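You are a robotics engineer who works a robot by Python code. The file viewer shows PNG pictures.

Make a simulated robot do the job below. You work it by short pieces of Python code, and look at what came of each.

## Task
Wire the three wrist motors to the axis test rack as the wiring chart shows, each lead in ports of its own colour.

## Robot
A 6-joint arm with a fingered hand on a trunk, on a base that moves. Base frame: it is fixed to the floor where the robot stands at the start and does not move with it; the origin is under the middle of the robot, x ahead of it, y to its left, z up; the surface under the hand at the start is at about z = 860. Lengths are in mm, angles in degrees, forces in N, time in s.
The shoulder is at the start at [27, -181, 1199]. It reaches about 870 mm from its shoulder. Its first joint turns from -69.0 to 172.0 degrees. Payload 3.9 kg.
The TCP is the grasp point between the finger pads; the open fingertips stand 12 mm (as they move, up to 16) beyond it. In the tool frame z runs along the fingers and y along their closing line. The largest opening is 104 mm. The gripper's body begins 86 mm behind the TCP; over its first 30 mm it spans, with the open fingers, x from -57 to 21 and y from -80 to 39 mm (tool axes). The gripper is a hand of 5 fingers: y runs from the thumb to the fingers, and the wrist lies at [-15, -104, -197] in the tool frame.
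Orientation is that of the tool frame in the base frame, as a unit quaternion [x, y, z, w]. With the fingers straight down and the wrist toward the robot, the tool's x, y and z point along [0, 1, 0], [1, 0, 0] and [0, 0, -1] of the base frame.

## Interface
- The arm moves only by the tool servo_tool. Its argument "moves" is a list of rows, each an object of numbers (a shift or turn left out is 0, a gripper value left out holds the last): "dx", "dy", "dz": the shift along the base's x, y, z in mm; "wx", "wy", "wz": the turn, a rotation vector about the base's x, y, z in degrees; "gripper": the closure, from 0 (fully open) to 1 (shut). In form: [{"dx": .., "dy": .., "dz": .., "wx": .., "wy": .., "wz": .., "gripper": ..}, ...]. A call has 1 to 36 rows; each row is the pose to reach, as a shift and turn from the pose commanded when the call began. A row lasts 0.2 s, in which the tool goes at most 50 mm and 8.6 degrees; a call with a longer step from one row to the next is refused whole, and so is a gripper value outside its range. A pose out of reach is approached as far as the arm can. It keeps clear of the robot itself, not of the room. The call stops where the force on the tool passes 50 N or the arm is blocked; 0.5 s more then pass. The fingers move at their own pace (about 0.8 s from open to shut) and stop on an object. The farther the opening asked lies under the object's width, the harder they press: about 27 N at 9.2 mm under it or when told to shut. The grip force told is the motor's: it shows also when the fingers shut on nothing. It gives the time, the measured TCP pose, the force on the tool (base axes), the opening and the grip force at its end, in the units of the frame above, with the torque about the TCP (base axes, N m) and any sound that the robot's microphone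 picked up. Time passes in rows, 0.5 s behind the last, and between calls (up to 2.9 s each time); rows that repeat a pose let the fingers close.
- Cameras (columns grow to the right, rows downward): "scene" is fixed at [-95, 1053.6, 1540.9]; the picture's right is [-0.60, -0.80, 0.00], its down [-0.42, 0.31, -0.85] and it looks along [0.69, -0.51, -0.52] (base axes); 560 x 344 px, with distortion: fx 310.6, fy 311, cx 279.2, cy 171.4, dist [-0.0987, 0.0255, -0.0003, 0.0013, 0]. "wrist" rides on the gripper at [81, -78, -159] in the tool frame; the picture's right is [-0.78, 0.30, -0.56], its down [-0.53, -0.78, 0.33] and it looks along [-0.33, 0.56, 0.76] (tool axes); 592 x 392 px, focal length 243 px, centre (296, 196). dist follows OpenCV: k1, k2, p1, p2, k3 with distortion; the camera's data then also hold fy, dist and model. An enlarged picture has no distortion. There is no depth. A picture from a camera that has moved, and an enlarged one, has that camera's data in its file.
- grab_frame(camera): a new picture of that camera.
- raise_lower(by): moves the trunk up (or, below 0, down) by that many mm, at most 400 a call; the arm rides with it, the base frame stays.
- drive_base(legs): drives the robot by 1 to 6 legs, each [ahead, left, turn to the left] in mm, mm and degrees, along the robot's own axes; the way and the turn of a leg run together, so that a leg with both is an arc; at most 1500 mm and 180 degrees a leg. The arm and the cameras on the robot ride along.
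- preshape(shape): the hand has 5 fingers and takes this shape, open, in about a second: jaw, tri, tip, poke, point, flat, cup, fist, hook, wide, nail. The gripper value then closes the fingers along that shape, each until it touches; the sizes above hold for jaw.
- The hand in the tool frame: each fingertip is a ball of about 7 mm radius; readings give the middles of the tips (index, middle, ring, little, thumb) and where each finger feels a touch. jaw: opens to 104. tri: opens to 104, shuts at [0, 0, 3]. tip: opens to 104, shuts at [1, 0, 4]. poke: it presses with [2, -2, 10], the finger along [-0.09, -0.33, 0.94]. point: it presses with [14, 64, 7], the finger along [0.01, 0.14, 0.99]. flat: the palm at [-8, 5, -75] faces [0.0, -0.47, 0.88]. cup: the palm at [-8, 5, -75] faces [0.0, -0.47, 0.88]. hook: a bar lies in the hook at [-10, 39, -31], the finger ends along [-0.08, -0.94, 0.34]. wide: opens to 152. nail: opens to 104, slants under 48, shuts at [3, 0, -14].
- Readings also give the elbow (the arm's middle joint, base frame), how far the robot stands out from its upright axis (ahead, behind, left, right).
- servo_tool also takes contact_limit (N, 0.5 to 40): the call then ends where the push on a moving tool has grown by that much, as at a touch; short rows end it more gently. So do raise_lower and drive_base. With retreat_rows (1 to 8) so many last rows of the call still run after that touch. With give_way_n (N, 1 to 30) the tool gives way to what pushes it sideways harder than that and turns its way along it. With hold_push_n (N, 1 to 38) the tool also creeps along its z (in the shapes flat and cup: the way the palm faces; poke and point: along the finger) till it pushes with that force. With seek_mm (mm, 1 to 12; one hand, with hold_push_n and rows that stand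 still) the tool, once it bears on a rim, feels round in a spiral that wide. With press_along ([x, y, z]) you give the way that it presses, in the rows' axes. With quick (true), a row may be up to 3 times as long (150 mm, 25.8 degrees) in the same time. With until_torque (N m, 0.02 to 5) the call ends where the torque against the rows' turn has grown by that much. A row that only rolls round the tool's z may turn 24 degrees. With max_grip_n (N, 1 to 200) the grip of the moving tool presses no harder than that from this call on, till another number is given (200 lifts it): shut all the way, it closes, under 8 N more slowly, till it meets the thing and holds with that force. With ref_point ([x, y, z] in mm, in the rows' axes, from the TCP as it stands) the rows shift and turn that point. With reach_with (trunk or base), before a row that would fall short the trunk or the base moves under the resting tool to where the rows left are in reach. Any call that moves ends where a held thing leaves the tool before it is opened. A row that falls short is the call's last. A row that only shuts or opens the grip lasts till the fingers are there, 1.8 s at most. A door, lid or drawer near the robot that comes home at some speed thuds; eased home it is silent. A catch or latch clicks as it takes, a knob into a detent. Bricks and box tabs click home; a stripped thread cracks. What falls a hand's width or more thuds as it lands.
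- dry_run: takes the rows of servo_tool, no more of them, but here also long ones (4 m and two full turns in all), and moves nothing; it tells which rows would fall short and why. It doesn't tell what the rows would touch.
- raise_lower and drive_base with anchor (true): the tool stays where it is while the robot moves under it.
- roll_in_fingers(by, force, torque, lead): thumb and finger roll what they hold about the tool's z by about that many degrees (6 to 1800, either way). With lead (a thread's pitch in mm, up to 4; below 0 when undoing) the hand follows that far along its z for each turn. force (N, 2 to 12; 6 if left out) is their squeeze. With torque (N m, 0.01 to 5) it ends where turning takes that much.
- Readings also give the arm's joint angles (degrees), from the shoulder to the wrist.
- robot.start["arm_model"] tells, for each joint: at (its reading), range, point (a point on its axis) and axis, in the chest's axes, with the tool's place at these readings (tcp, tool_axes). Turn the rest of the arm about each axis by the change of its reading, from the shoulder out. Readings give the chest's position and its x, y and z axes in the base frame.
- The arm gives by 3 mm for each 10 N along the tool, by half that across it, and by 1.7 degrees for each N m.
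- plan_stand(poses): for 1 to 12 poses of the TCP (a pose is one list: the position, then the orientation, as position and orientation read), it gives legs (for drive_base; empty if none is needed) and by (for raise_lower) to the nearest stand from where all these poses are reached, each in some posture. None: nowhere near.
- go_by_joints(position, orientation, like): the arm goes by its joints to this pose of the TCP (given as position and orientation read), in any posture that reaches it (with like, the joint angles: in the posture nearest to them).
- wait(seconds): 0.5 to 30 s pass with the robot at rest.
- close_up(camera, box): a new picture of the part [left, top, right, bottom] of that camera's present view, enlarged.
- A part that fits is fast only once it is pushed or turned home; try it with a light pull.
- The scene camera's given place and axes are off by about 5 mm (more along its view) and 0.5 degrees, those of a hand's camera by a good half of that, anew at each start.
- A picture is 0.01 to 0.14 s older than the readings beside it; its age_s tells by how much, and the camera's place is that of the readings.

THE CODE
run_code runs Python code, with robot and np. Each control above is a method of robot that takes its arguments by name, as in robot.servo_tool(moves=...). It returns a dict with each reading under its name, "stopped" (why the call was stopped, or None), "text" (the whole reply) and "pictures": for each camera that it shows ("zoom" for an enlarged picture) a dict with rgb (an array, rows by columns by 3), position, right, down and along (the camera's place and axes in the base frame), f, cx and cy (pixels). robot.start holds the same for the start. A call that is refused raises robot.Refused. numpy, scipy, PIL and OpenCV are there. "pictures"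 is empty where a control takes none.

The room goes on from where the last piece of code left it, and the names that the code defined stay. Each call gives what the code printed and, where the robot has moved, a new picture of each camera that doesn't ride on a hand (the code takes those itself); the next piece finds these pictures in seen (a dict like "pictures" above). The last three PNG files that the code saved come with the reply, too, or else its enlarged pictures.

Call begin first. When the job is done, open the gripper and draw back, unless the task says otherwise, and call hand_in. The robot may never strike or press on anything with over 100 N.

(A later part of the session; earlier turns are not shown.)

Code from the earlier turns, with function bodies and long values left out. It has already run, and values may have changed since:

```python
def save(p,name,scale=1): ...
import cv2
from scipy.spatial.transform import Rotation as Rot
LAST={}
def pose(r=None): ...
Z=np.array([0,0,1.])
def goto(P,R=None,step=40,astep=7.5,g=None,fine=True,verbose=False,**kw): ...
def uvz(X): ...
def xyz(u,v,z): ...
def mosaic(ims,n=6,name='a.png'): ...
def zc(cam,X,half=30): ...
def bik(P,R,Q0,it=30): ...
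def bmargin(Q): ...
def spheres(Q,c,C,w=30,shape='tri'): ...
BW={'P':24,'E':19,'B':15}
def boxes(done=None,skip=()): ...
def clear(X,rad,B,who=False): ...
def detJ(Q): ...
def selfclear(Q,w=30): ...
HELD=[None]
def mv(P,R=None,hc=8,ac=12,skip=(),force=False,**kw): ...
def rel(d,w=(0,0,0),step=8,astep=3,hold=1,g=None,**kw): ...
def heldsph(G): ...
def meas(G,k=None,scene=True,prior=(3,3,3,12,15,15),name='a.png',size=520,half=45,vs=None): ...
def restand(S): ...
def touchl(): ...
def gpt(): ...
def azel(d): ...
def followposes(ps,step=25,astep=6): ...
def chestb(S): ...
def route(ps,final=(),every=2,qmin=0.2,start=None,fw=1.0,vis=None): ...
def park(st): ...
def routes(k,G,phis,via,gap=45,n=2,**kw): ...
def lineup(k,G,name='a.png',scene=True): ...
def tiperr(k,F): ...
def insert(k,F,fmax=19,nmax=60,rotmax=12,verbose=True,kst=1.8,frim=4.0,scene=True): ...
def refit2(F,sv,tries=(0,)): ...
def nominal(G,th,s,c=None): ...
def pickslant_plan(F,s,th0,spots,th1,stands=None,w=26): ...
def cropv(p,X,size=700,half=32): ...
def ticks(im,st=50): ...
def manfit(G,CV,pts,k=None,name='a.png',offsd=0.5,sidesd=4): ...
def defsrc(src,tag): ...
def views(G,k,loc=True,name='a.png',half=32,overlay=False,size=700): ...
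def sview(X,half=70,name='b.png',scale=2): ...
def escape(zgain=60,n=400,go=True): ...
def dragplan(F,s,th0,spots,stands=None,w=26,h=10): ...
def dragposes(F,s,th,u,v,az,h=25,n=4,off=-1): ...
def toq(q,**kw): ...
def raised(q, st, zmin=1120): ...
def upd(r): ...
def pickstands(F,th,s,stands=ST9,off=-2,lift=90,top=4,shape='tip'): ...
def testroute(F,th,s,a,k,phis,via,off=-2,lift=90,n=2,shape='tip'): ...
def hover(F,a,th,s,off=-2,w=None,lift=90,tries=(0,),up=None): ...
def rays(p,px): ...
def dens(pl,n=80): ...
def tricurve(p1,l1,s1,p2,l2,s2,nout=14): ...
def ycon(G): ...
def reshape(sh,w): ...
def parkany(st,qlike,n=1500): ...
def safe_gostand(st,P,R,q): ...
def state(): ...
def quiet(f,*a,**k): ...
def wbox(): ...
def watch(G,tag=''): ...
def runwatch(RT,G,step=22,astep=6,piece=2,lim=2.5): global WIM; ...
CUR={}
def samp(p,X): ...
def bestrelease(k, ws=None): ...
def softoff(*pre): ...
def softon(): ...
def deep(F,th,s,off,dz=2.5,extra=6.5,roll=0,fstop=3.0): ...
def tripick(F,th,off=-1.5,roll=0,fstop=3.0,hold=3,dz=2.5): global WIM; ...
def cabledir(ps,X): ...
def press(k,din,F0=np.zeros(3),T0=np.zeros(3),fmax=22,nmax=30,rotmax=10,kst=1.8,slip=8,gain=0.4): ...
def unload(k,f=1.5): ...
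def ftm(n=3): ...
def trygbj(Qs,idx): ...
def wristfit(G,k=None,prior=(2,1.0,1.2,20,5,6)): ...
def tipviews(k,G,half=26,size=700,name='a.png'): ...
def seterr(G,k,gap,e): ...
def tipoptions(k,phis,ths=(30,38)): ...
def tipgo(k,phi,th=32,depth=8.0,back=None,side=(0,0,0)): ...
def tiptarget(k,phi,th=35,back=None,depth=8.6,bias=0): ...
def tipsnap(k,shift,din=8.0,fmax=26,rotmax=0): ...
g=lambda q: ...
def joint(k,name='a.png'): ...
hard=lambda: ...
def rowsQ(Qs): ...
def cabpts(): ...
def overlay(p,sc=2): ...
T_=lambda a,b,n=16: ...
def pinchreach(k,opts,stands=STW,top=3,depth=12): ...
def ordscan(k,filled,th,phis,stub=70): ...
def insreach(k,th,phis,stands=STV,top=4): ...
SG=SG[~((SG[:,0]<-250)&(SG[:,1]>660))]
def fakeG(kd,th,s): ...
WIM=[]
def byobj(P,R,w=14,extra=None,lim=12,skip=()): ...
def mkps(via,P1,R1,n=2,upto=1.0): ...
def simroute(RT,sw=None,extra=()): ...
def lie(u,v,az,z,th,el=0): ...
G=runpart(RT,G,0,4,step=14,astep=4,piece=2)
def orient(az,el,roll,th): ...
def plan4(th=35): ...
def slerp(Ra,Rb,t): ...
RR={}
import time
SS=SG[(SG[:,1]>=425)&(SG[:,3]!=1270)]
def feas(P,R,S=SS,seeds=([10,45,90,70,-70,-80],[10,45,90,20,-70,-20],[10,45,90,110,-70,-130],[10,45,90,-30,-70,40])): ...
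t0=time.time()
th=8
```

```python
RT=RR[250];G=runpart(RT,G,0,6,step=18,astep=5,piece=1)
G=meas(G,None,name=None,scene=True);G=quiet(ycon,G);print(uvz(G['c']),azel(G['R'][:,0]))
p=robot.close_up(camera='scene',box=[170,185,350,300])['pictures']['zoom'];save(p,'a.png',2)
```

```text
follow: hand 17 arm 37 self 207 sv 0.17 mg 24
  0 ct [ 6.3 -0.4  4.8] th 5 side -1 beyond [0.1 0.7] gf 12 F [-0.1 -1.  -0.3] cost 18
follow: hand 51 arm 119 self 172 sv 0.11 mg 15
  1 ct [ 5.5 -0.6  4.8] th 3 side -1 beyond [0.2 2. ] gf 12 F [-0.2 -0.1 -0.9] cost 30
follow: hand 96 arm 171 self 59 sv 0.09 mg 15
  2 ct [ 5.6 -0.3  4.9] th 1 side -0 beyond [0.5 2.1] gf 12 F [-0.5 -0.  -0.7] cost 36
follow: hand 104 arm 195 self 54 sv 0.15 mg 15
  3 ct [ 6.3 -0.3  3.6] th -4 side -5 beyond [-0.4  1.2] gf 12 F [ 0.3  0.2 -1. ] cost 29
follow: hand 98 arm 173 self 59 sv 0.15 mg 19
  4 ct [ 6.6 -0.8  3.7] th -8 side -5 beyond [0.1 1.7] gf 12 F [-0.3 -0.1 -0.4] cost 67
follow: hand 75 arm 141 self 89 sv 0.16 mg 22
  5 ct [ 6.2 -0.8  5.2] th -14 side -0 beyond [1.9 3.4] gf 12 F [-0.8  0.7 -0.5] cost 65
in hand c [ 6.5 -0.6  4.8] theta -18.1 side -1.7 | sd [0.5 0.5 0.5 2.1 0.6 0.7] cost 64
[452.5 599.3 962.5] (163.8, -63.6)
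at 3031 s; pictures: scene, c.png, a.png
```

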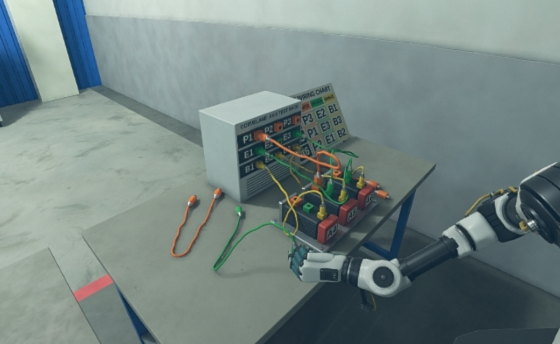

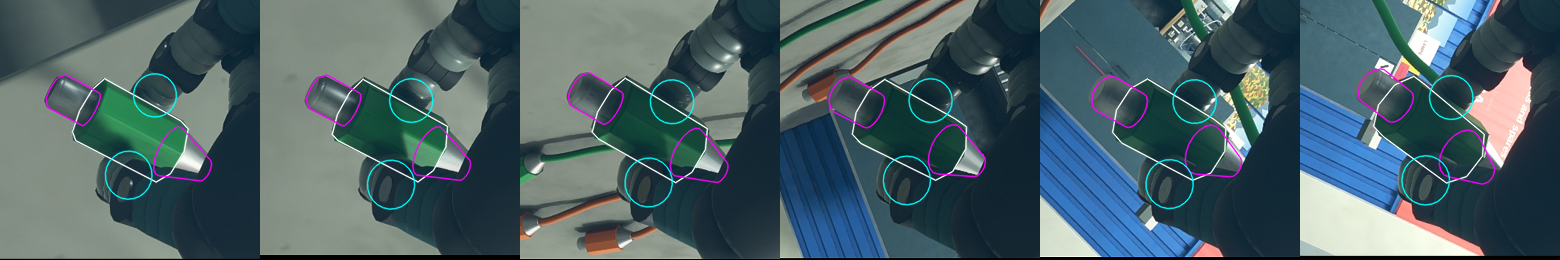

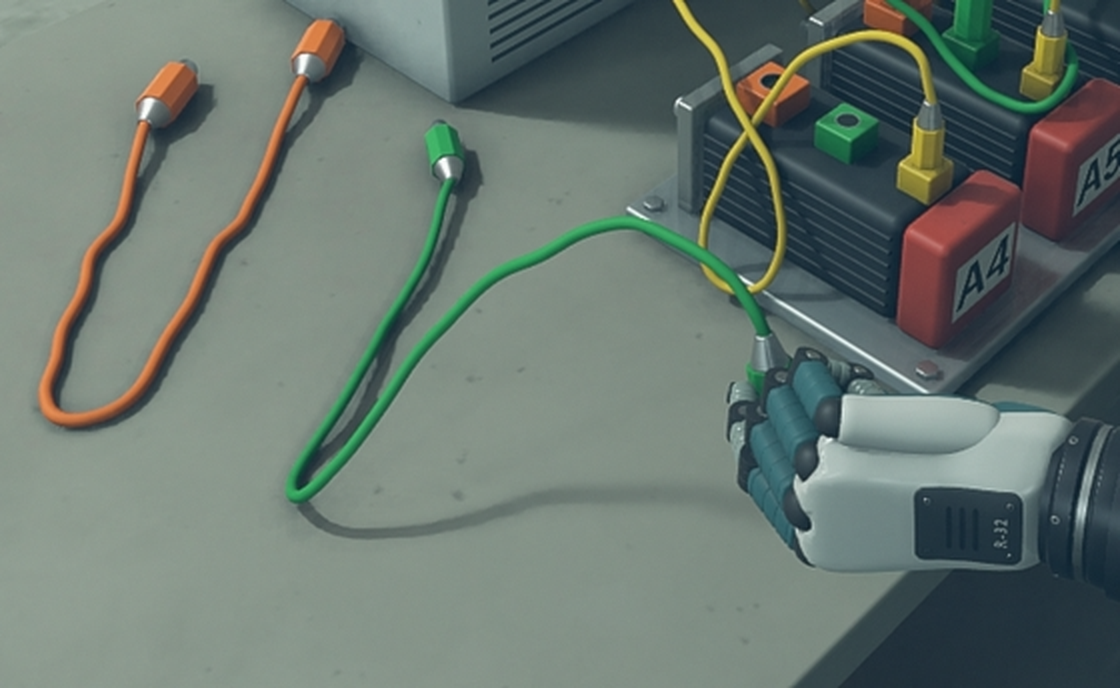

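```python
print(state(),touchl())
P0,R0_=pose();mv(P0-Z*55,R0_,step=15)
G=meas(G,None,name='a.png',scene=True,size=600,half=40);G=quiet(ycon,G);print(uvz(G['c']),azel(G['R'][:,0]),G['ct']);print(state(),touchl())
```

```text
gf 12.5 w 13.0 I [ 1.9 13.8  4.3] M [ -7.4  -2.5 -59.1] T [  1.9 -15.3   2.7] ['touch: [[1.7, 9.7, 3.8], -, -, -, [2.1, -10.0, 2.7]]']
in hand c [ 6.4 -0.4  5.3] theta -16.0 side 1.0 | sd [0.6 0.5 0.5 2.2 0.7 0.8] cost 72
[454.3 598.9 907.3] (157.4, -65.9) [ 6.8 -0.8  4.5]
gf 11.9 w 13.0 I [ 1.9 13.8  4.3] M [ -7.4  -2.5 -59.1] T [  1.9 -15.3   2.7] ['touch: [[1.9, 10.0, 3.9], -, -, -, [2.6, -9.6, 3.4]]']
at 3033 s; pictures: scene, a.png
```

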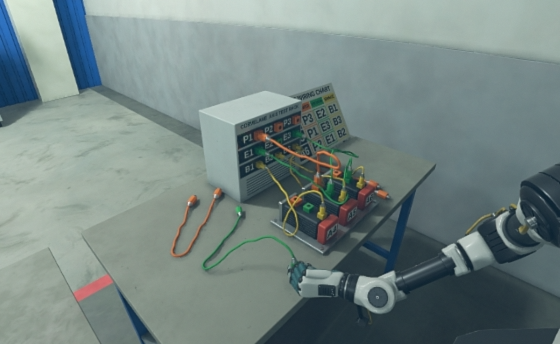

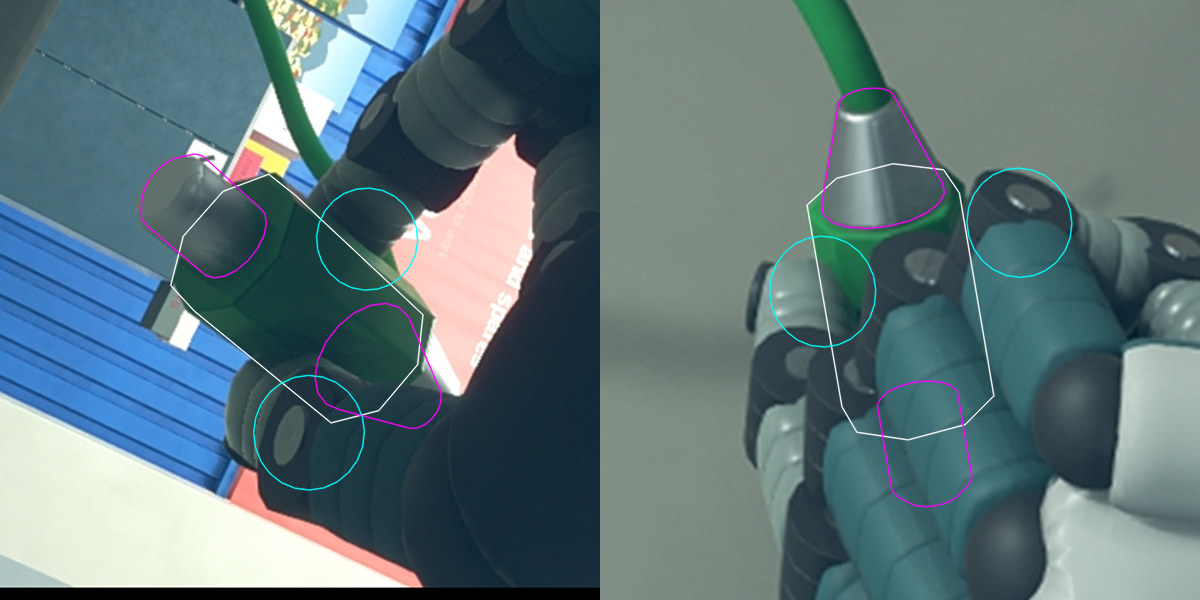

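```python
ps=[(xyz(455,600,968),orient(250,-90,90,8)),(xyz(460,595,968),orient(230,-90,90,10)),(xyz(470,590,965),orient(210,-90,90,14)),(xyz(480,585,960),orient(195,-90,90,20)),(xyz(480,585,955),orient(195,-90,90,35))]
print([byobj(p_,r_,lim=30) for p_,r_ in ps])
RT=route(ps,every=1);simroute(RT)
```

```text
[{}, {}, {}, {}, {}]
route 1.67 path 0.70 final 1.32 [(2, [-110.0, 800.0, 42.0, 1340.0])] [-16.  34. 105. -30. -82.  23.]
 p0 arm (97.1, 'table', 19) sv 0.25 mg 25 self 91 [-41.  43. 104. -81. -41.  44.]
 p1 arm (134.8, 'table', 19) sv 0.25 mg 25 self 35 [-27.  25. 105. -68. -50.  17.]
sw2 arm (134.9, 'table', 19) sv 0.30 mg 26 self 41 [-40.  41. 104. -65. -56.  35.]
 p2 arm (123.1, 'table', 15) sv 0.32 mg 26 self 59 [-24.  29. 101. -56. -68.  19.]
 p3 arm (102.9, 'table', 15) sv 0.39 mg 36 self 43 [-12.  26.  96. -49. -79.  17.]
 p4 arm (102.9, 'table', 15) sv 0.32 mg 33 self 43 [-16.  34. 105. -30. -82.  23.]
at 3033 s; pictures: none, as the robot has not moved
```

```python
def watch2(G,tag=''):
    G2=quiet(meas,G,None,name=None,scene=True,prior=(2,1,2,15,15,12),size=300,half=40);G2=quiet(ycon,G2);dt=G2['Rt'][:,0];T=np.array(LAST['fingertips']);n=np.cross(dt,[0,1,0])*np.sign(dt[0]);e=(G2['ct']-T[[0,4]])@n
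    print('  %s ct %s th %.0f side %.0f beyond %s gf %.0f w %.1f dir %s cost %.0f'%(tag,G2['ct'],np.degrees(np.arctan2(dt[2],abs(dt[0]))),np.degrees(np.arcsin(dt[1])),e,LAST['grasp_force'],LAST['grip_width'],azel(G2['R'][:,0]),G2['cost']),touchl());WIM.append(np.vstack(G2['ims']));G2['beyond']=e;return G2
WIM=[]
for i in range(4):
    sw=dict(RT['sw'])
    if i in sw: quiet(restand,sw[i])
    followposes(RT['ps'][i:i+1],step=18,astep=4);G=watch2(G,str(i))
    if LAST['grasp_force']<8 or G['beyond'].mean()>4.5: break
mosaic(WIM,name='c.png')
p=robot.close_up(camera='scene',box=[170,185,350,300])['pictures']['zoom'];save(p,'a.png',2)
```

```text
follow: hand 22 arm 103 self 92 sv 0.24 mg 27
  0 ct [ 6.4 -0.8  3.9] th -25 side -3 beyond [1.5 3. ] gf 13 w 13.1 dir (165.9, -56.4) cost 72 ['touch: [[2.1, 10.0, 4.4], -, -, -, [1.9, -10.1, 2.3]]']
follow: hand 77 arm 135 self 38 sv 0.25 mg 26
  1 ct [ 6.4 -0.8  6.1] th -35 side -1 beyond [4.  5.4] gf 12 w 13.1 dir (141.6, -45.6) cost 115 ['touch: [[1.1, 9.4, 3.8], -, -, -, [2.7, -10.3, 2.5]]']
at 3040 s; pictures: scene, c.png, a.png
```

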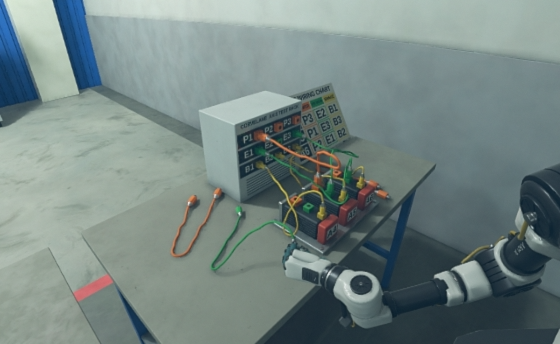

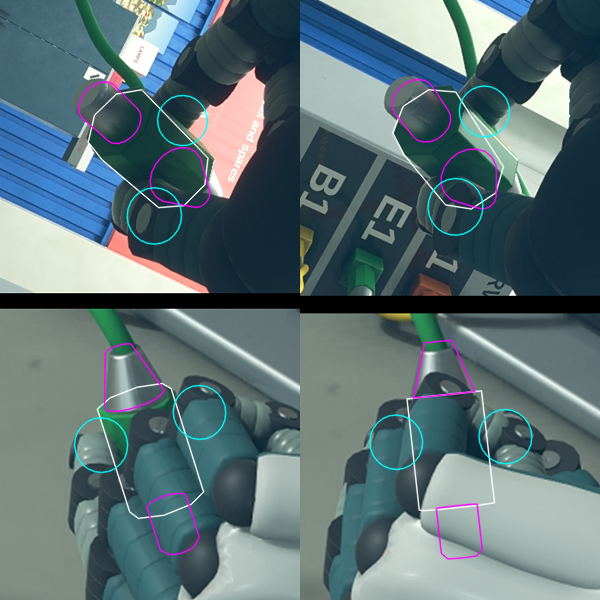

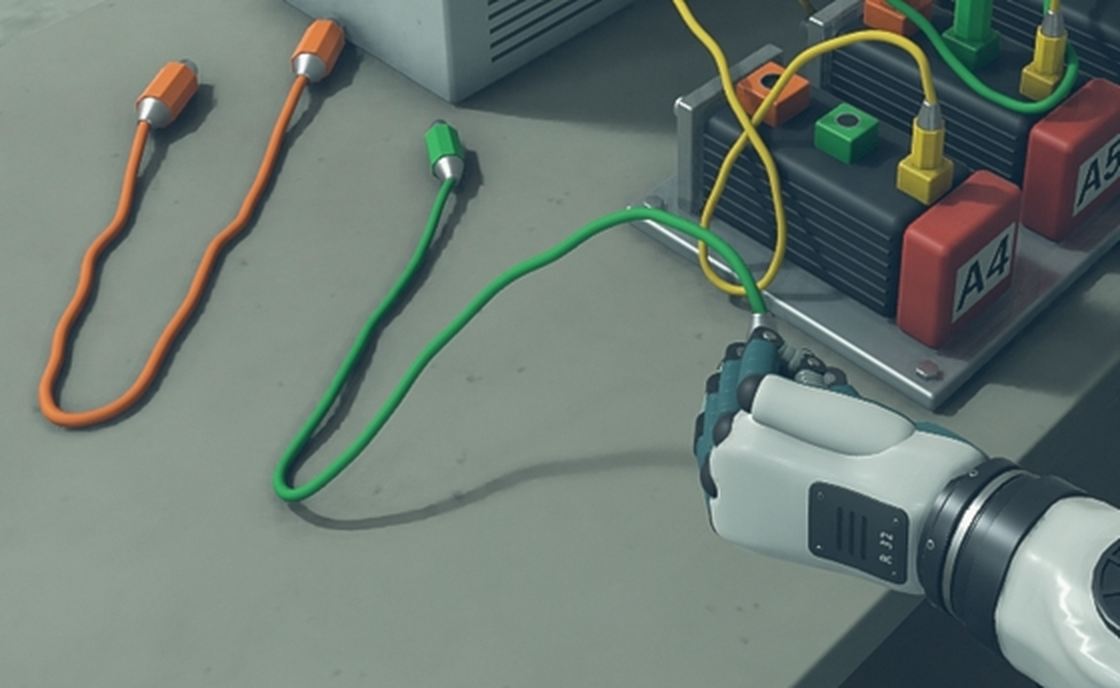

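```python
CV=[cropv(p,G['c'],700,45) for p in G['vs']];mosaic([(255*(q['rgb']/255.)**0.6).astype('uint8') for q in CV],name='a.png')
```

```text
at 3040 s; pictures: a.png
```

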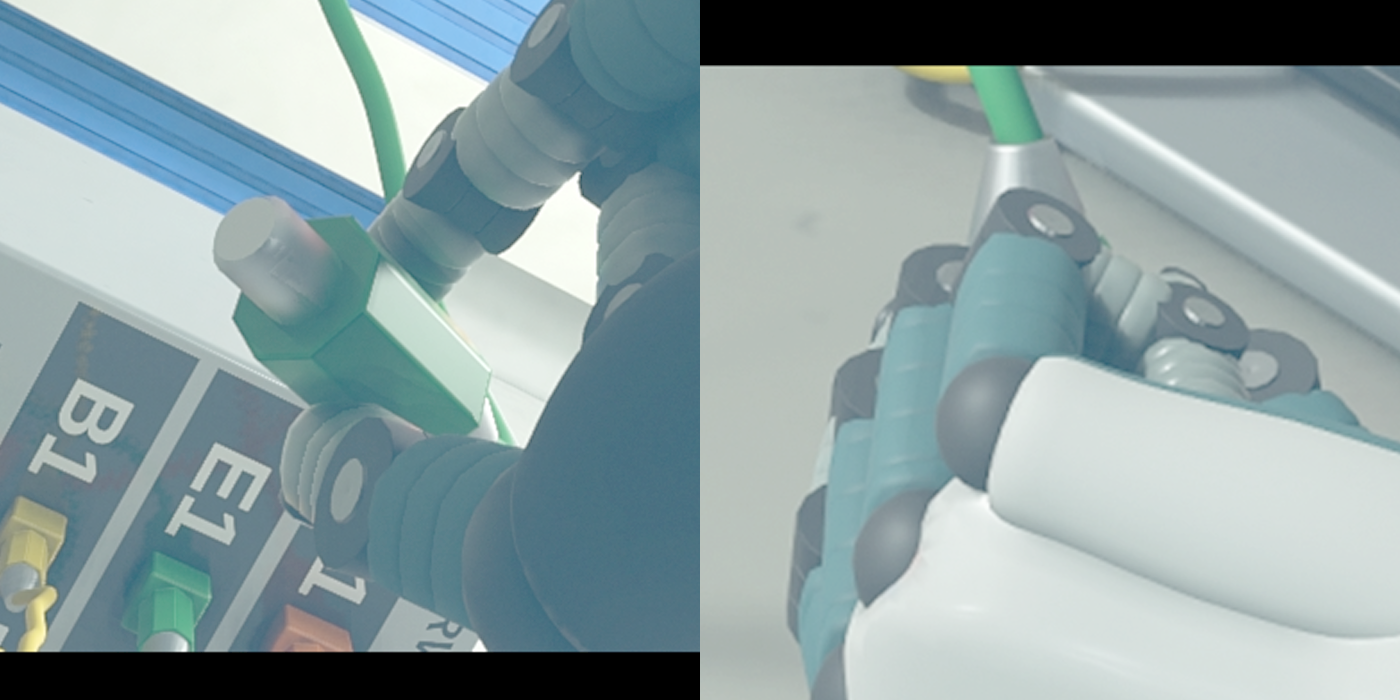

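```python
G=manfit(G,CV,[(0,'tip',246,234,0.4),(0,'face',306,286,0.5),(0,'base',425,375,2),(1,'top',322,143,0.7)],sidesd=15)
print(uvz(G['c']),azel(G['R'][:,0]))
```

```text
in hand c [ 6.1 -0.   2.8] theta -24.3 side -4.2 | sd [0.9 0.6 0.8 2.7 1.1] cost 1
   res [-0.  -0.2  0.1  0.2 -0.2  1.  -0.3  0.1] off [-0.  -0.1  0. ]
[460.6 593.9 960.4] (147.2, -55.6)
at 3040 s; pictures: a.png
```

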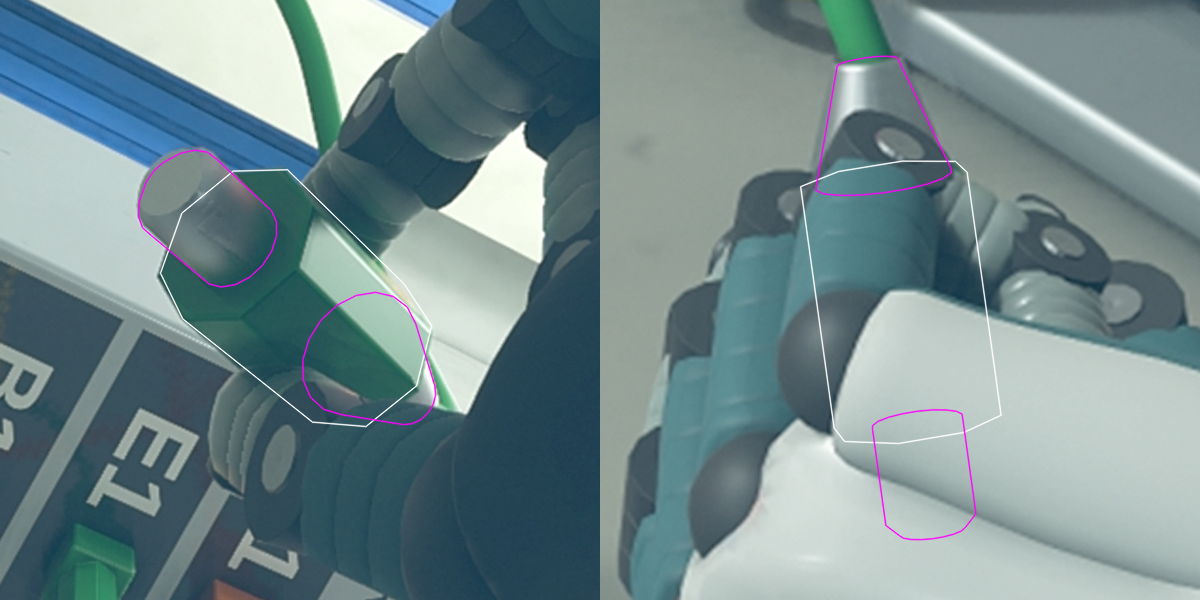

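```python
L=[((458,575,985),245,15),((452,530,1020),258,24),((448,480,1042),265,32),((450,430,1042),267,35),((455,385,1038),267,35),((510,381,1028),267,35)]
ps=[(xyz(*p),orient(az,-90,90,th)) for p,az,th in L]
print([byobj(p_,r_,lim=30) for p_,r_ in ps])
ex=[(xyz(570,381,1015),orient(267,-90,90,35)),(xyz(575,417,990),orient(267,-90,90,35)),(xyz(556,417,975),orient(267,-90,90,35))]
print([byobj(p_,r_,lim=20,skip=('A4E',)) for p_,r_ in ex])
softoff('A4B','A5P');RT=route(ps,ex,every=1,vis=1);softon();simroute(RT,extra=ex)
```

```text
[{}, {}, {}, {}, {'CA5P': (19.8, 'CA5P_8', 31)}, {'CA5P': (-6.8, 'CA5P_9', 33), 'CA4B': (8.7, 'CA4B_26', 1), 'plugA4B': (27.2, 'plugA4B', 0)}]
[{'CA5E': (18.3, 'CA5E_0', 12), 'CA5P': (-18.6, 'CA5P_10', 43), 'CA4B': (-1.7, 'CA4B_24', 2)}, {'CA5P': (-16.9, 'CA5P_9', 45), 'CA4B': (-7.4, 'CA4B_21', 0), 'plugA4B': (19.8, 'plugA4B', 13)}, {'CA5P': (-1.7, 'CA5P_9', 45), 'CA4B': (-9.9, 'CA4B_26', 21), 'plugA4B': (10.5, 'plugA4B', 13)}]
route 1.41 path 0.62 final 1.20 [(1, [-290.0, 575.0, 42.0, 1270.0]), (2, [-290.0, 575.0, 30.0, 1270.0])] [  40.   40.   58.   66.  -50. -106.]
 p0 arm (133.2, 'table', 19) sv 0.19 mg 19 self 40 [-47.  53. 111. -63. -49.  41.]
sw1 arm (161.6, 'table', 19) sv 0.19 mg 24 self 34 [ 10.  25.  91. -30. -36. -26.]
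 p1 arm (147.2, 'CA5P_8', 19) sv 0.18 mg 39 self 34 [ -5.  53. 105.   4. -34. -23.]
sw2 arm (147.3, 'CA5P_8', 19) sv 0.22 mg 39 self 30 [ 19.  24. 100.  17. -46. -66.]
 p2 arm (112.4, 'CA5P_8', 19) sv 0.33 mg 41 self 30 [ 16.  43. 103.  43. -50. -65.]
 p3 arm (102.4, 'CA5P_8', 19) sv 0.24 mg 41 self 135 [ 11.  57. 101.  59. -43. -67.]
 p4 arm (102.4, 'CA5P_8', 19) sv 0.18 mg 43 self 193 [  4.  68.  98.  72. -33. -71.]
 p5 arm (58.7, 'CA5P_9', 19) sv 0.18 mg 46 self 185 [ 25.  53.  80.  72. -48. -90.]
 p6 arm (18.2, 'CA5P_9', 19) sv 0.18 mg 30 self 167 [  47.   43.   52.   69.  -54. -110.]
 p7 arm (-14.7, 'CA5P_9', 19) sv 0.17 mg 27 self 152 [  48.   38.   49.   65.  -51. -112.]
 p8 arm (-14.7, 'CA5P_9', 19) sv 0.17 mg 27 self 140 [  40.   40.   58.   66.  -50. -106.]
at 3040 s; pictures: none, as the robot has not moved
```

```python
def runw(RT,G,i0,i1,wf=None,step=18,astep=4):
    global WIM;WIM=[];sw=dict(RT['sw']);wf=wf or watch2
    try:
        for i in range(i0,i1):
            if i in sw: quiet(restand,sw[i]);assert not LAST['stopped']
            followposes(RT['ps'][i:i+1],step=step,astep=astep);G=wf(G,str(i));CUR['G']=G
            if LAST['grasp_force']<8 or LAST['grip_width']<BW[G['kd']]-9 or np.linalg.norm(LAST['force'])>3.5: print('CHECK',state(),LAST['force']);break
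    finally:
        if WIM: mosaic(WIM,name='c.png')
    return G
G=runw(RT,G,0,4)
p=robot.close_up(camera='scene',box=[190,140,370,280])['pictures']['zoom'];save(p,'a.png',2)
```

```text
follow: hand 79 arm 137 self 40 sv 0.19 mg 21
  0 ct [ 8.4 -0.8  2.2] th -44 side -11 beyond [3.  4.7] gf 12 w 13.1 dir (167.7, -29.9) cost 113 ['touch: [[1.0, 10.5, 3.9], -, -, -, [1.4, -9.6, 3.4]]']
follow: hand 94 arm 147 self 37 sv 0.19 mg 40
  1 ct [ 6.4 -0.7  9.9] th -44 side -9 beyond [5.8 7.9] gf 12 w 13.1 dir (177.8, -21.7) cost 142 ['touch: [[0.8, 8.5, 4.0], -, -, -, [2.2, -10.3, 3.1]]']
follow: hand 67 arm 112 self 27 sv 0.34 mg 42
  2 ct [ 3.8 -1.1 17.4] th -45 side -15 beyond [10.  11.1] gf 12 w 13.1 dir (-170.1, -13.2) cost 162 ['touch: [[0.8, 9.8, 4.8], -, -, -, [1.8, -10.0, 3.2]]']
follow: hand 40 arm 102 self 130 sv 0.26 mg 41
  3 ct [ 4.  -1.1 16.7] th -45 side -14 beyond [ 9.7 10.8] gf 12 w 13.1 dir (-168.9, -10.0) cost 147 ['touch: [[1.0, 9.6, 4.9], -, -, -, [1.9, -9.2, 2.4]]']
at 3063 s; pictures: scene, c.png, a.png
```

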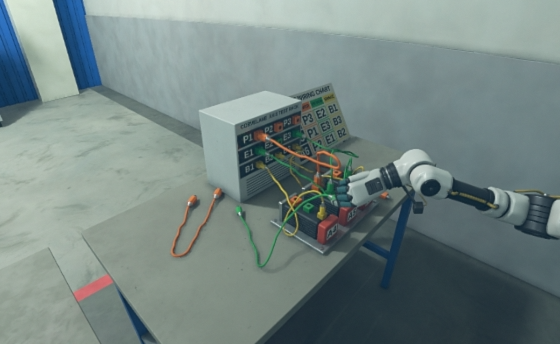

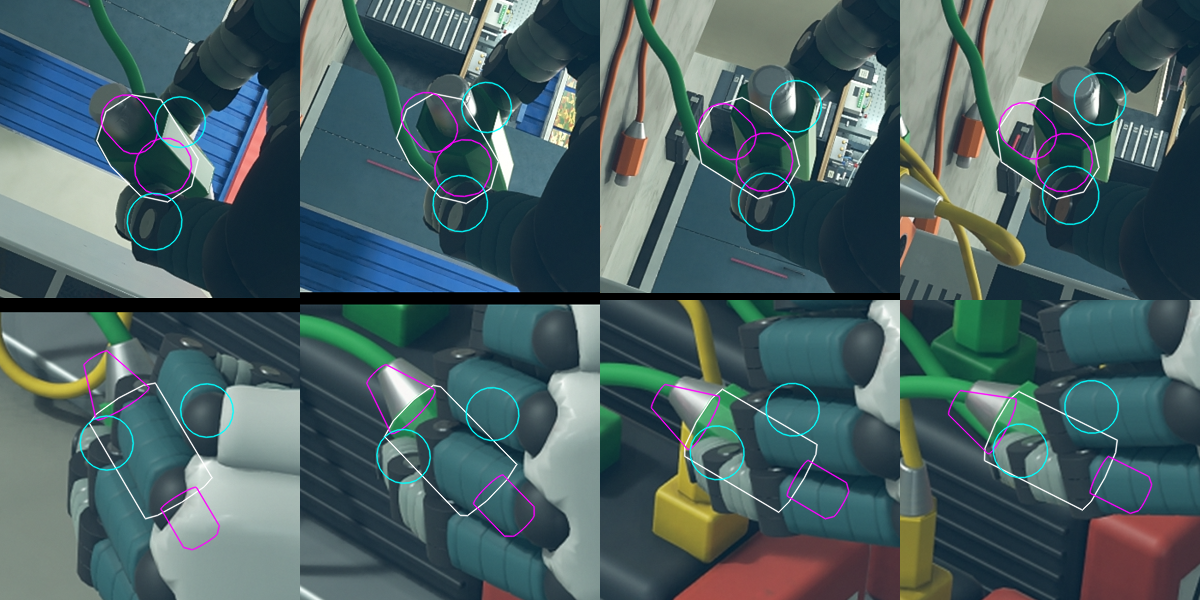

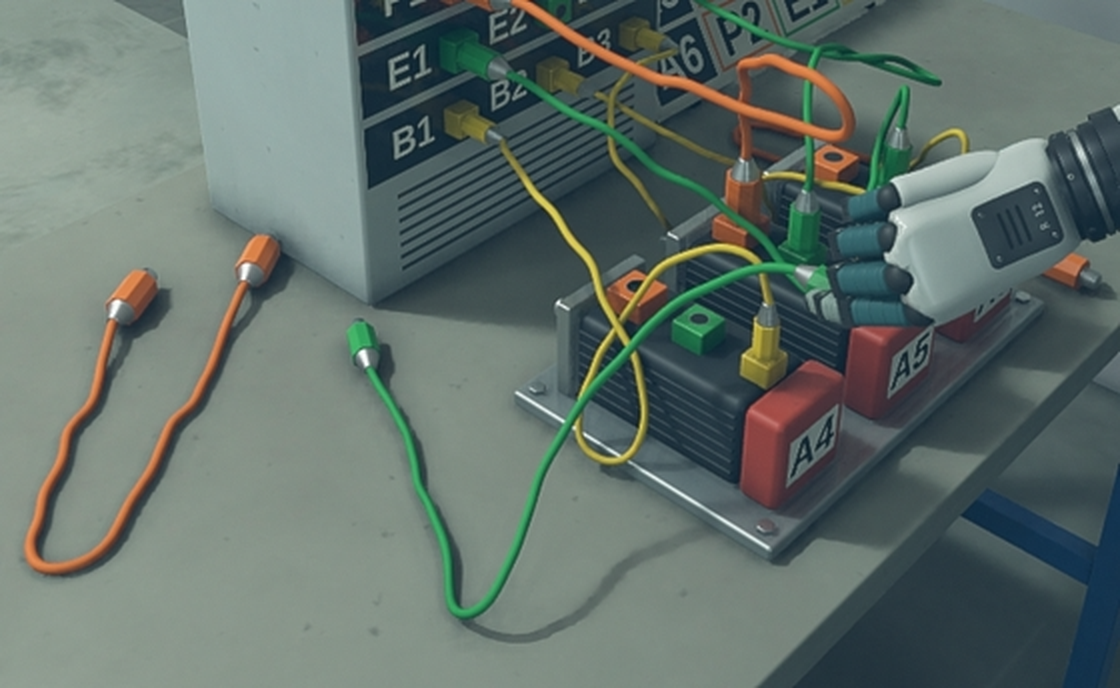

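```python
G=dict(G,ct=np.array([4.,-0.6,-1.5]),Rt=fakeG('E',-55,1)['Rt']);HELD[0]=heldsph(G)
L=[((448,490,1035),177,-85),((450,550,1000),177,-68),((455,590,945),177,-50),((460,610,905),177,-35),((460,615,884),177,-27)]
ps=[(xyz(*p),orient(az,el,0,35)) for p,az,el in L]
print([byobj(p_,r_,lim=30) for p_,r_ in ps])
RT=route(ps,every=1,vis=1);simroute(RT)
def wq(G,tag):
    p=zc('wrist',gpt(),45);WIM.append(cv2.resize(cropv(p,gpt(),300,40)['rgb'],(300,300)));print('  ',tag,state(),touchl(),uvz(LAST['force']));return G
G=runw(RT,G,0,5,wf=wq)
p=robot.close_up(camera='scene',box=[170,185,350,300])['pictures']['zoom'];save(p,'a.png',2)
```

```text
[{}, {}, {}, {}, {'table': (13.2, 'table', 0)}]
route 1.57 path 0.70 final 1.01 [(3, [-200.0, 575.0, 42.0, 1270.0])] [ 34.  36.  67.  65. -89. -52.]
 p0 arm (97.3, 'CA5P_8', 19) sv 0.26 mg 43 self 125 [ 23.  41.  99.  49. -60. -69.]
 p1 arm (87.4, 'CA5P_8', 19) sv 0.34 mg 38 self 71 [ 38.  27.  83.  44. -77. -69.]
 p2 arm (59.1, 'CA5P_8', 16) sv 0.21 mg 30 self 71 [ 54.  20.  52.  43. -81. -73.]
sw3 arm (58.8, 'CA5P_8', 16) sv 0.24 mg 31 self 78 [ 13.  50. 101.  64. -71. -41.]
 p3 arm (44.8, 'CA5P_8', 16) sv 0.26 mg 31 self 121 [ 27.  39.  81.  65. -84. -48.]
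 p4 arm (46.4, 'CA5P_8', 16) sv 0.24 mg 26 self 110 [ 34.  36.  67.  65. -89. -52.]
follow: hand 45 arm 97 self 123 sv 0.26 mg 43
   0 gf 11.8 w 13.1 I [ 1.9 13.2  4.7] M [ -7.4  -2.5 -59.1] T [  2.1 -15.4   3. ] ['touch: [[1.3, 8.8, 4.1], -, -, -, [2.0, -10.3, 2.6]]'] [ 0.9  0.9 -0.1]
follow: hand 76 arm 87 self 71 sv 0.34 mg 38
   1 gf 13.0 w 13.1 I [ 1.9 13.2  4.7] M [ -7.4  -2.5 -59.1] T [  2.1 -15.4   3. ] ['touch: [[0.8, 9.6, 3.9], -, -, -, [2.2, -10.0, 3.2]]'] [-0.3  0.2 -0.6]
follow: hand 70 arm 59 self 69 sv 0.21 mg 31
   2 gf 11.9 w 13.1 I [ 1.9 13.2  4.7] M [ -7.4  -2.5 -59.1] T [  2.1 -15.4   3. ] ['touch: [[1.2, 9.6, 3.6], -, -, -, [2.5, -9.6, 3.3]]'] [-0.2  0.  -0.1]
follow: hand 29 arm 45 self 118 sv 0.26 mg 30
   3 gf 11.8 w 13.6 I [-0.6 12.9  3.7] M [ -7.4  -2.5 -59.1] T [  0.4 -15.7   3.4] ['touch: [[0.2, 9.6, 4.0], -, -, -, [1.2, -10.9, 2.6]]'] [-0.8  0.  -0.3]
follow: hand 8 arm 45 self 108 sv 0.25 mg 26
Traceback (most recent call last):
  File "code459", line 8, in <module>
    G=runw(RT,G,0,5,wf=wq)
  File "code458", line 6, in runw
    followposes(RT['ps'][i:i+1],step=step,astep=astep);G=wf(G,str(i));CUR['G']=G
    ~~~~~~~~~~~^^^^^^^^^^^^^^^^^^^^^^^^^^^^^^^^^^^^^^^
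  File "code72", line 9, in followposes
    if I['hand'].min()<min(8,I['hand'][0]-3) or I['arm'].min()<12: raise RuntimeError('clearance')
                                                                   ^^^^^^^^^^^^^^^^^^^^^^^^^^^^^^^
RuntimeError: clearance
at 3075 s; pictures: scene, c.png
```

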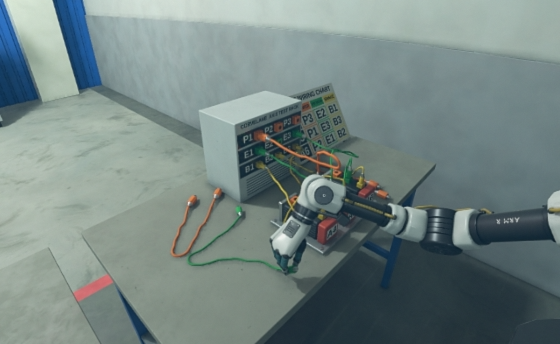

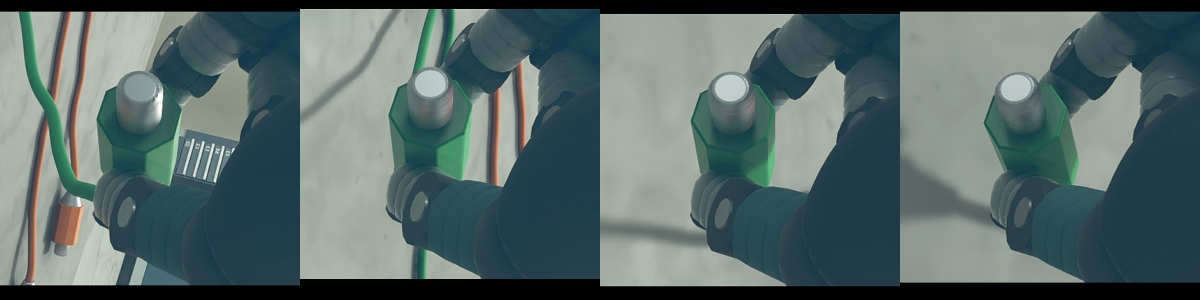

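```python
WIM=[];HELD[0]=None
R1=orient(177,-27,0,35)
for (u,z) in ((456,897),(452,890),(450,884),(449,879)):
    r=goto(xyz(u,612,z),R1,step=4,astep=2,contact_limit=5);wq(G,z)
    if r['stopped']: print(r['stopped']);break
mosaic(WIM,name='c.png');p=sview(gpt(),22,'a.png')
```

```text
897 gf 12.1 w 13.6 I [-0.6 12.9  3.7] M [ -7.4  -2.5 -59.1] T [  0.4 -15.7   3. ] ['touch: [[-0.7, 8.9, 3.9], -, -, -, [-0.5, -10.5, 3.5]]'] [ 0.4 -0.1  0. ]
   890 gf 12.3 w 13.6 I [-0.6 12.9  3.7] M [ -7.4  -2.5 -59.1] T [  0.4 -15.7   3. ] ['touch: [[-0.2, 9.1, 4.2], -, -, -, [-0.3, -11.5, 2.7]]'] [0.7 0.5 0.1]
   884 gf 12.1 w 13.5 I [ 1.4 12.9  4. ] M [ -7.4  -2.5 -59.1] T [  0.4 -15.7   3. ] ['touch: [[-0.3, 9.2, 4.8], -, -, -, [0.4, -10.8, 2.9]]'] [ 0.4 -0.1  0.9]
   879 gf 12.8 w 10.5 I [0.3 9.4 4. ] M [ -7.4  -2.5 -59.1] T [  1.2 -12.5   2.2] ['touch: [[0.2, 9.1, 3.2], -, -, -, [1.3, -9.4, 2.9]]'] [ 0.1  0.2 -0.5]
at 3081 s; pictures: scene, c.png, a.png
```

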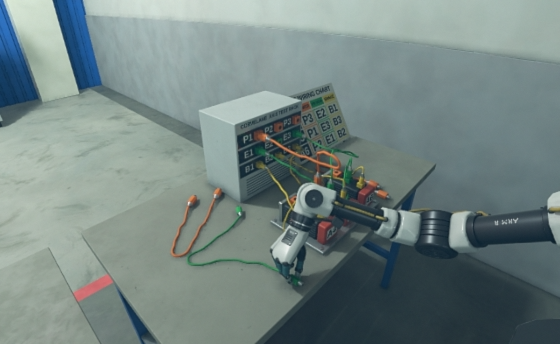

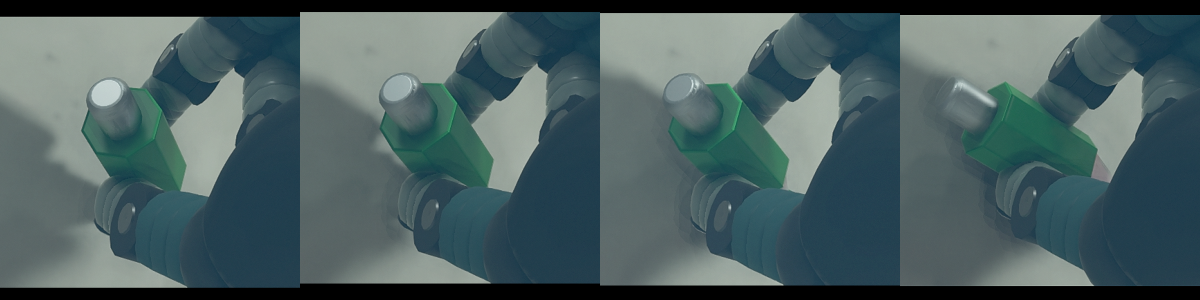

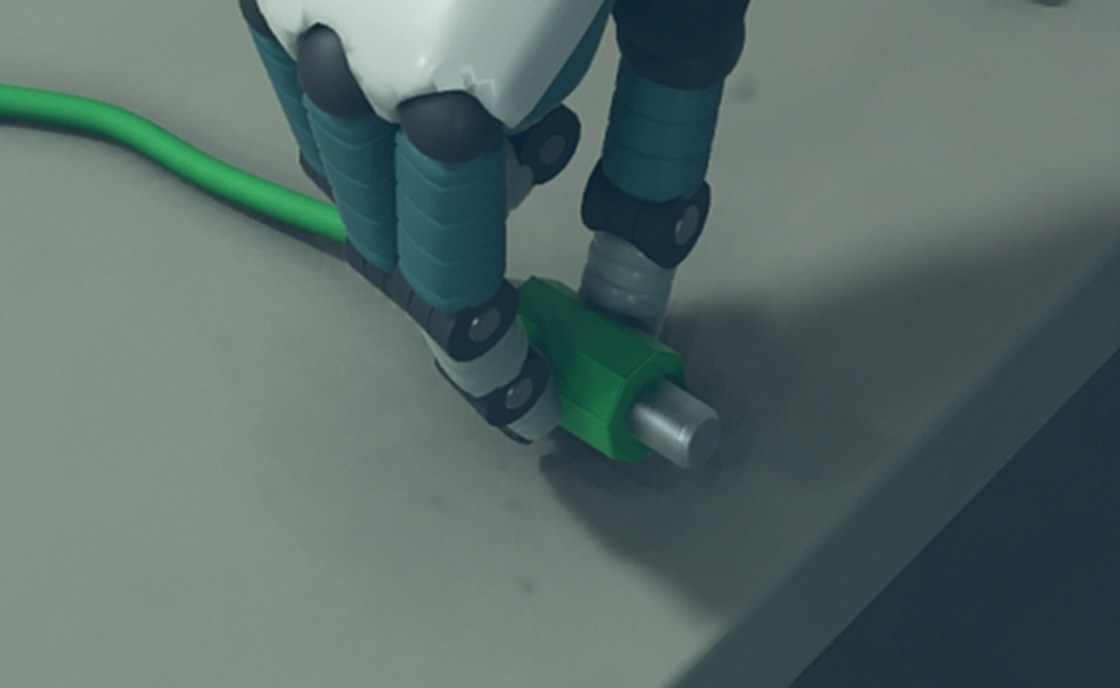

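```python
G=dict(G,ct=np.array([5.,-1,-2.]),Rt=fakeG('E',-5,1)['Rt'])
G=meas(G,None,name='a.png',scene=True,size=600,half=40,prior=(5,3,5,20,20,15));print(uvz(G['c']),azel(G['R'][:,0]));upd(robot.wait(seconds=2));print(state(),touchl(),LAST['mean force'])
```

```text
in hand c [5.3 0.2 5.5] theta 6.7 side -1.4 | sd [0.4 0.3 0.6 2.  0.5 0.4] cost 48
[442.5 610.7 873.4] (178.4, 1.5)
gf 12.3 w 11.5 I [ 2.2 12.   3.4] M [ -7.4  -2.5 -59.1] T [  0.  -13.2   2.1] ['touch: [[1.0, 11.7, 4.4], -, -, -, [0.4, -7.7, 1.5]]'] [0.0, -0.08, 0.07]
at 3090 s; pictures: scene, a.png
```

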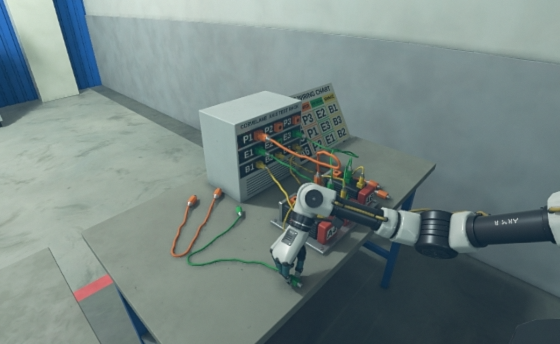

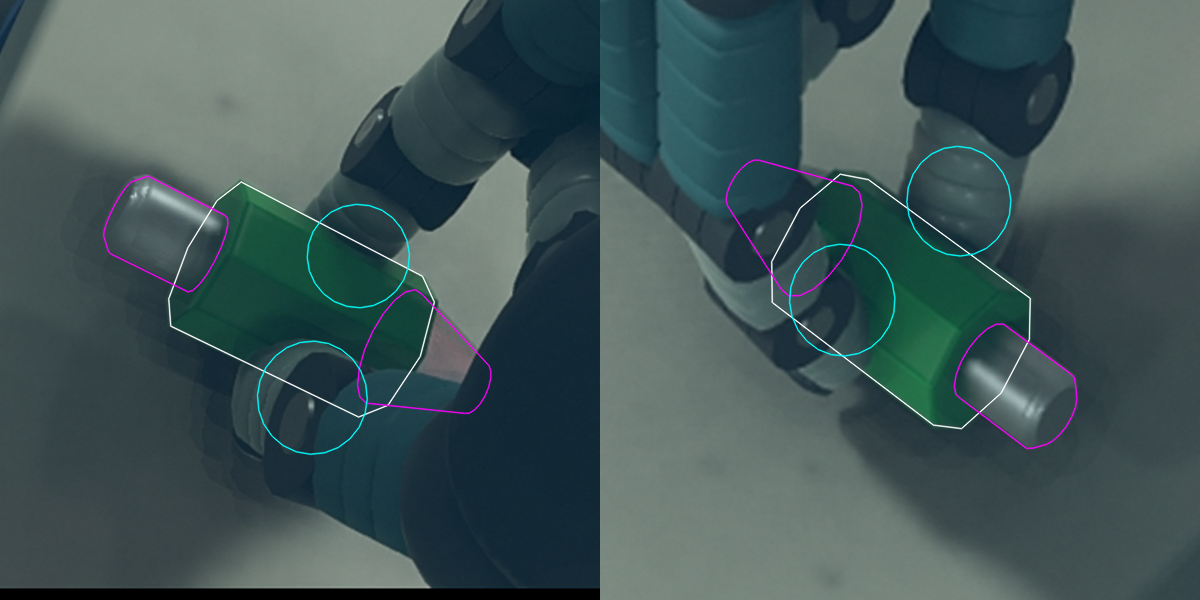

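```python
G=quiet(ycon,G);HELD[0]=heldsph(G)
for azs in ((180,183,186,190,190),(185,192,198,200,200)):
    L=[((452,612,915),azs[0],0,15),((460,610,960),azs[1],-10,45),((470,600,985),azs[2],-30,75),((480,590,985),azs[3],-60,90),((490,580,975),azs[4],-90,90)]
    ps=[(xyz(*p),orient(az,el,ro,7)) for p,az,el,ro in L]+[(xyz(490,580,960),orient(azs[4],-90,90,35))]
    print([byobj(p_,r_,lim=30) for p_,r_ in ps])
    RT=route(ps,every=1)
    if RT: simroute(RT);break
```

```text
[{}, {}, {}, {}, {'table': (24.9, 'table', 48)}, {}]
route 1.43 path 0.53 final 1.58 [(0, [-200.0, 800.0, 42.0, 1340.0])] [  3.  34.  82. -28. -75.  18.]
sw0 arm (46.8, 'CA5P_8', 16) sv 0.10 mg 22 self 119 [ 23.  53.  44.  86. -85. -83.]
 p0 arm (47.1, 'CA5P_8', 16) sv 0.10 mg 22 self 183 [ 18.  54.  63.  73. -89. -67.]
 p1 arm (109.5, 'CA5P_7', 16) sv 0.17 mg 13 self 140 [  19.   44.   79.   33. -102.  -55.]
 p2 arm (188.8, 'table', 15) sv 0.24 mg 13 self 62 [ 19.  30.  76. -15. -97. -50.]
 p3 arm (113.7, 'table', 15) sv 0.34 mg 18 self 41 [ 14.  26.  71. -42. -82. -21.]
 p4 arm (66.3, 'table', 15) sv 0.33 mg 33 self 41 [  9.  26.  65. -61. -73.  17.]
 p5 arm (66.3, 'table', 15) sv 0.33 mg 40 self 43 [  3.  34.  82. -28. -75.  18.]
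at 3090 s; pictures: none, as the robot has not moved
```

```python
rel([0,0,8],step=4,hold=1)
G=runw(RT,G,0,5)
p=robot.close_up(camera='scene',box=[170,185,350,300])['pictures']['zoom'];save(p,'a.png',2)
```

```text
follow: hand 15 arm 37 self 180 sv 0.11 mg 25
  0 ct [ 6.3 -0.5  1.5] th 2 side 1 beyond [-2. -0.] gf 12 w 11.0 dir (178.2, 5.4) cost 44 ['touch: [[0.7, 11.2, 3.7], -, -, -, [1.4, -7.9, 2.8]]']
follow: hand 43 arm 108 self 134 sv 0.17 mg 13
  1 ct [ 5.9 -0.5  1.4] th 1 side -1 beyond [-2.1 -0.1] gf 13 w 11.0 dir (179.3, -5.5) cost 55 ['touch: [[1.0, 11.2, 3.9], -, -, -, [0.7, -8.5, 2.6]]']
follow: hand 85 arm 189 self 58 sv 0.24 mg 13
  2 ct [ 5.5 -0.5  3.4] th 3 side 0 beyond [-0.2  1.8] gf 12 w 11.4 dir (-178.9, -28.5) cost 38 ['touch: [[1.2, 11.8, 4.2], -, -, -, [0.6, -8.1, 2.6]]']
follow: hand 94 arm 114 self 38 sv 0.34 mg 17
  3 ct [ 5.8 -0.7  3.7] th 4 side -5 beyond [0.1 0.2] gf 12 w 11.7 dir (-175.9, -54.3) cost 34 ['touch: [[1.0, 10.9, 4.5], -, -, -, [0.7, -8.9, 2.9]]']
follow: hand 25 arm 66 self 39 sv 0.33 mg 33
  4 ct [ 6.5 -0.7  3.4] th 5 side -8 beyond [-0.3 -0.2] gf 12 w 11.7 dir (173.2, -82.0) cost 100 ['touch: [[1.0, 10.9, 4.4], -, -, -, [1.8, -9.7, 3.6]]']
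at 3135 s; pictures: scene, c.png, a.png
```

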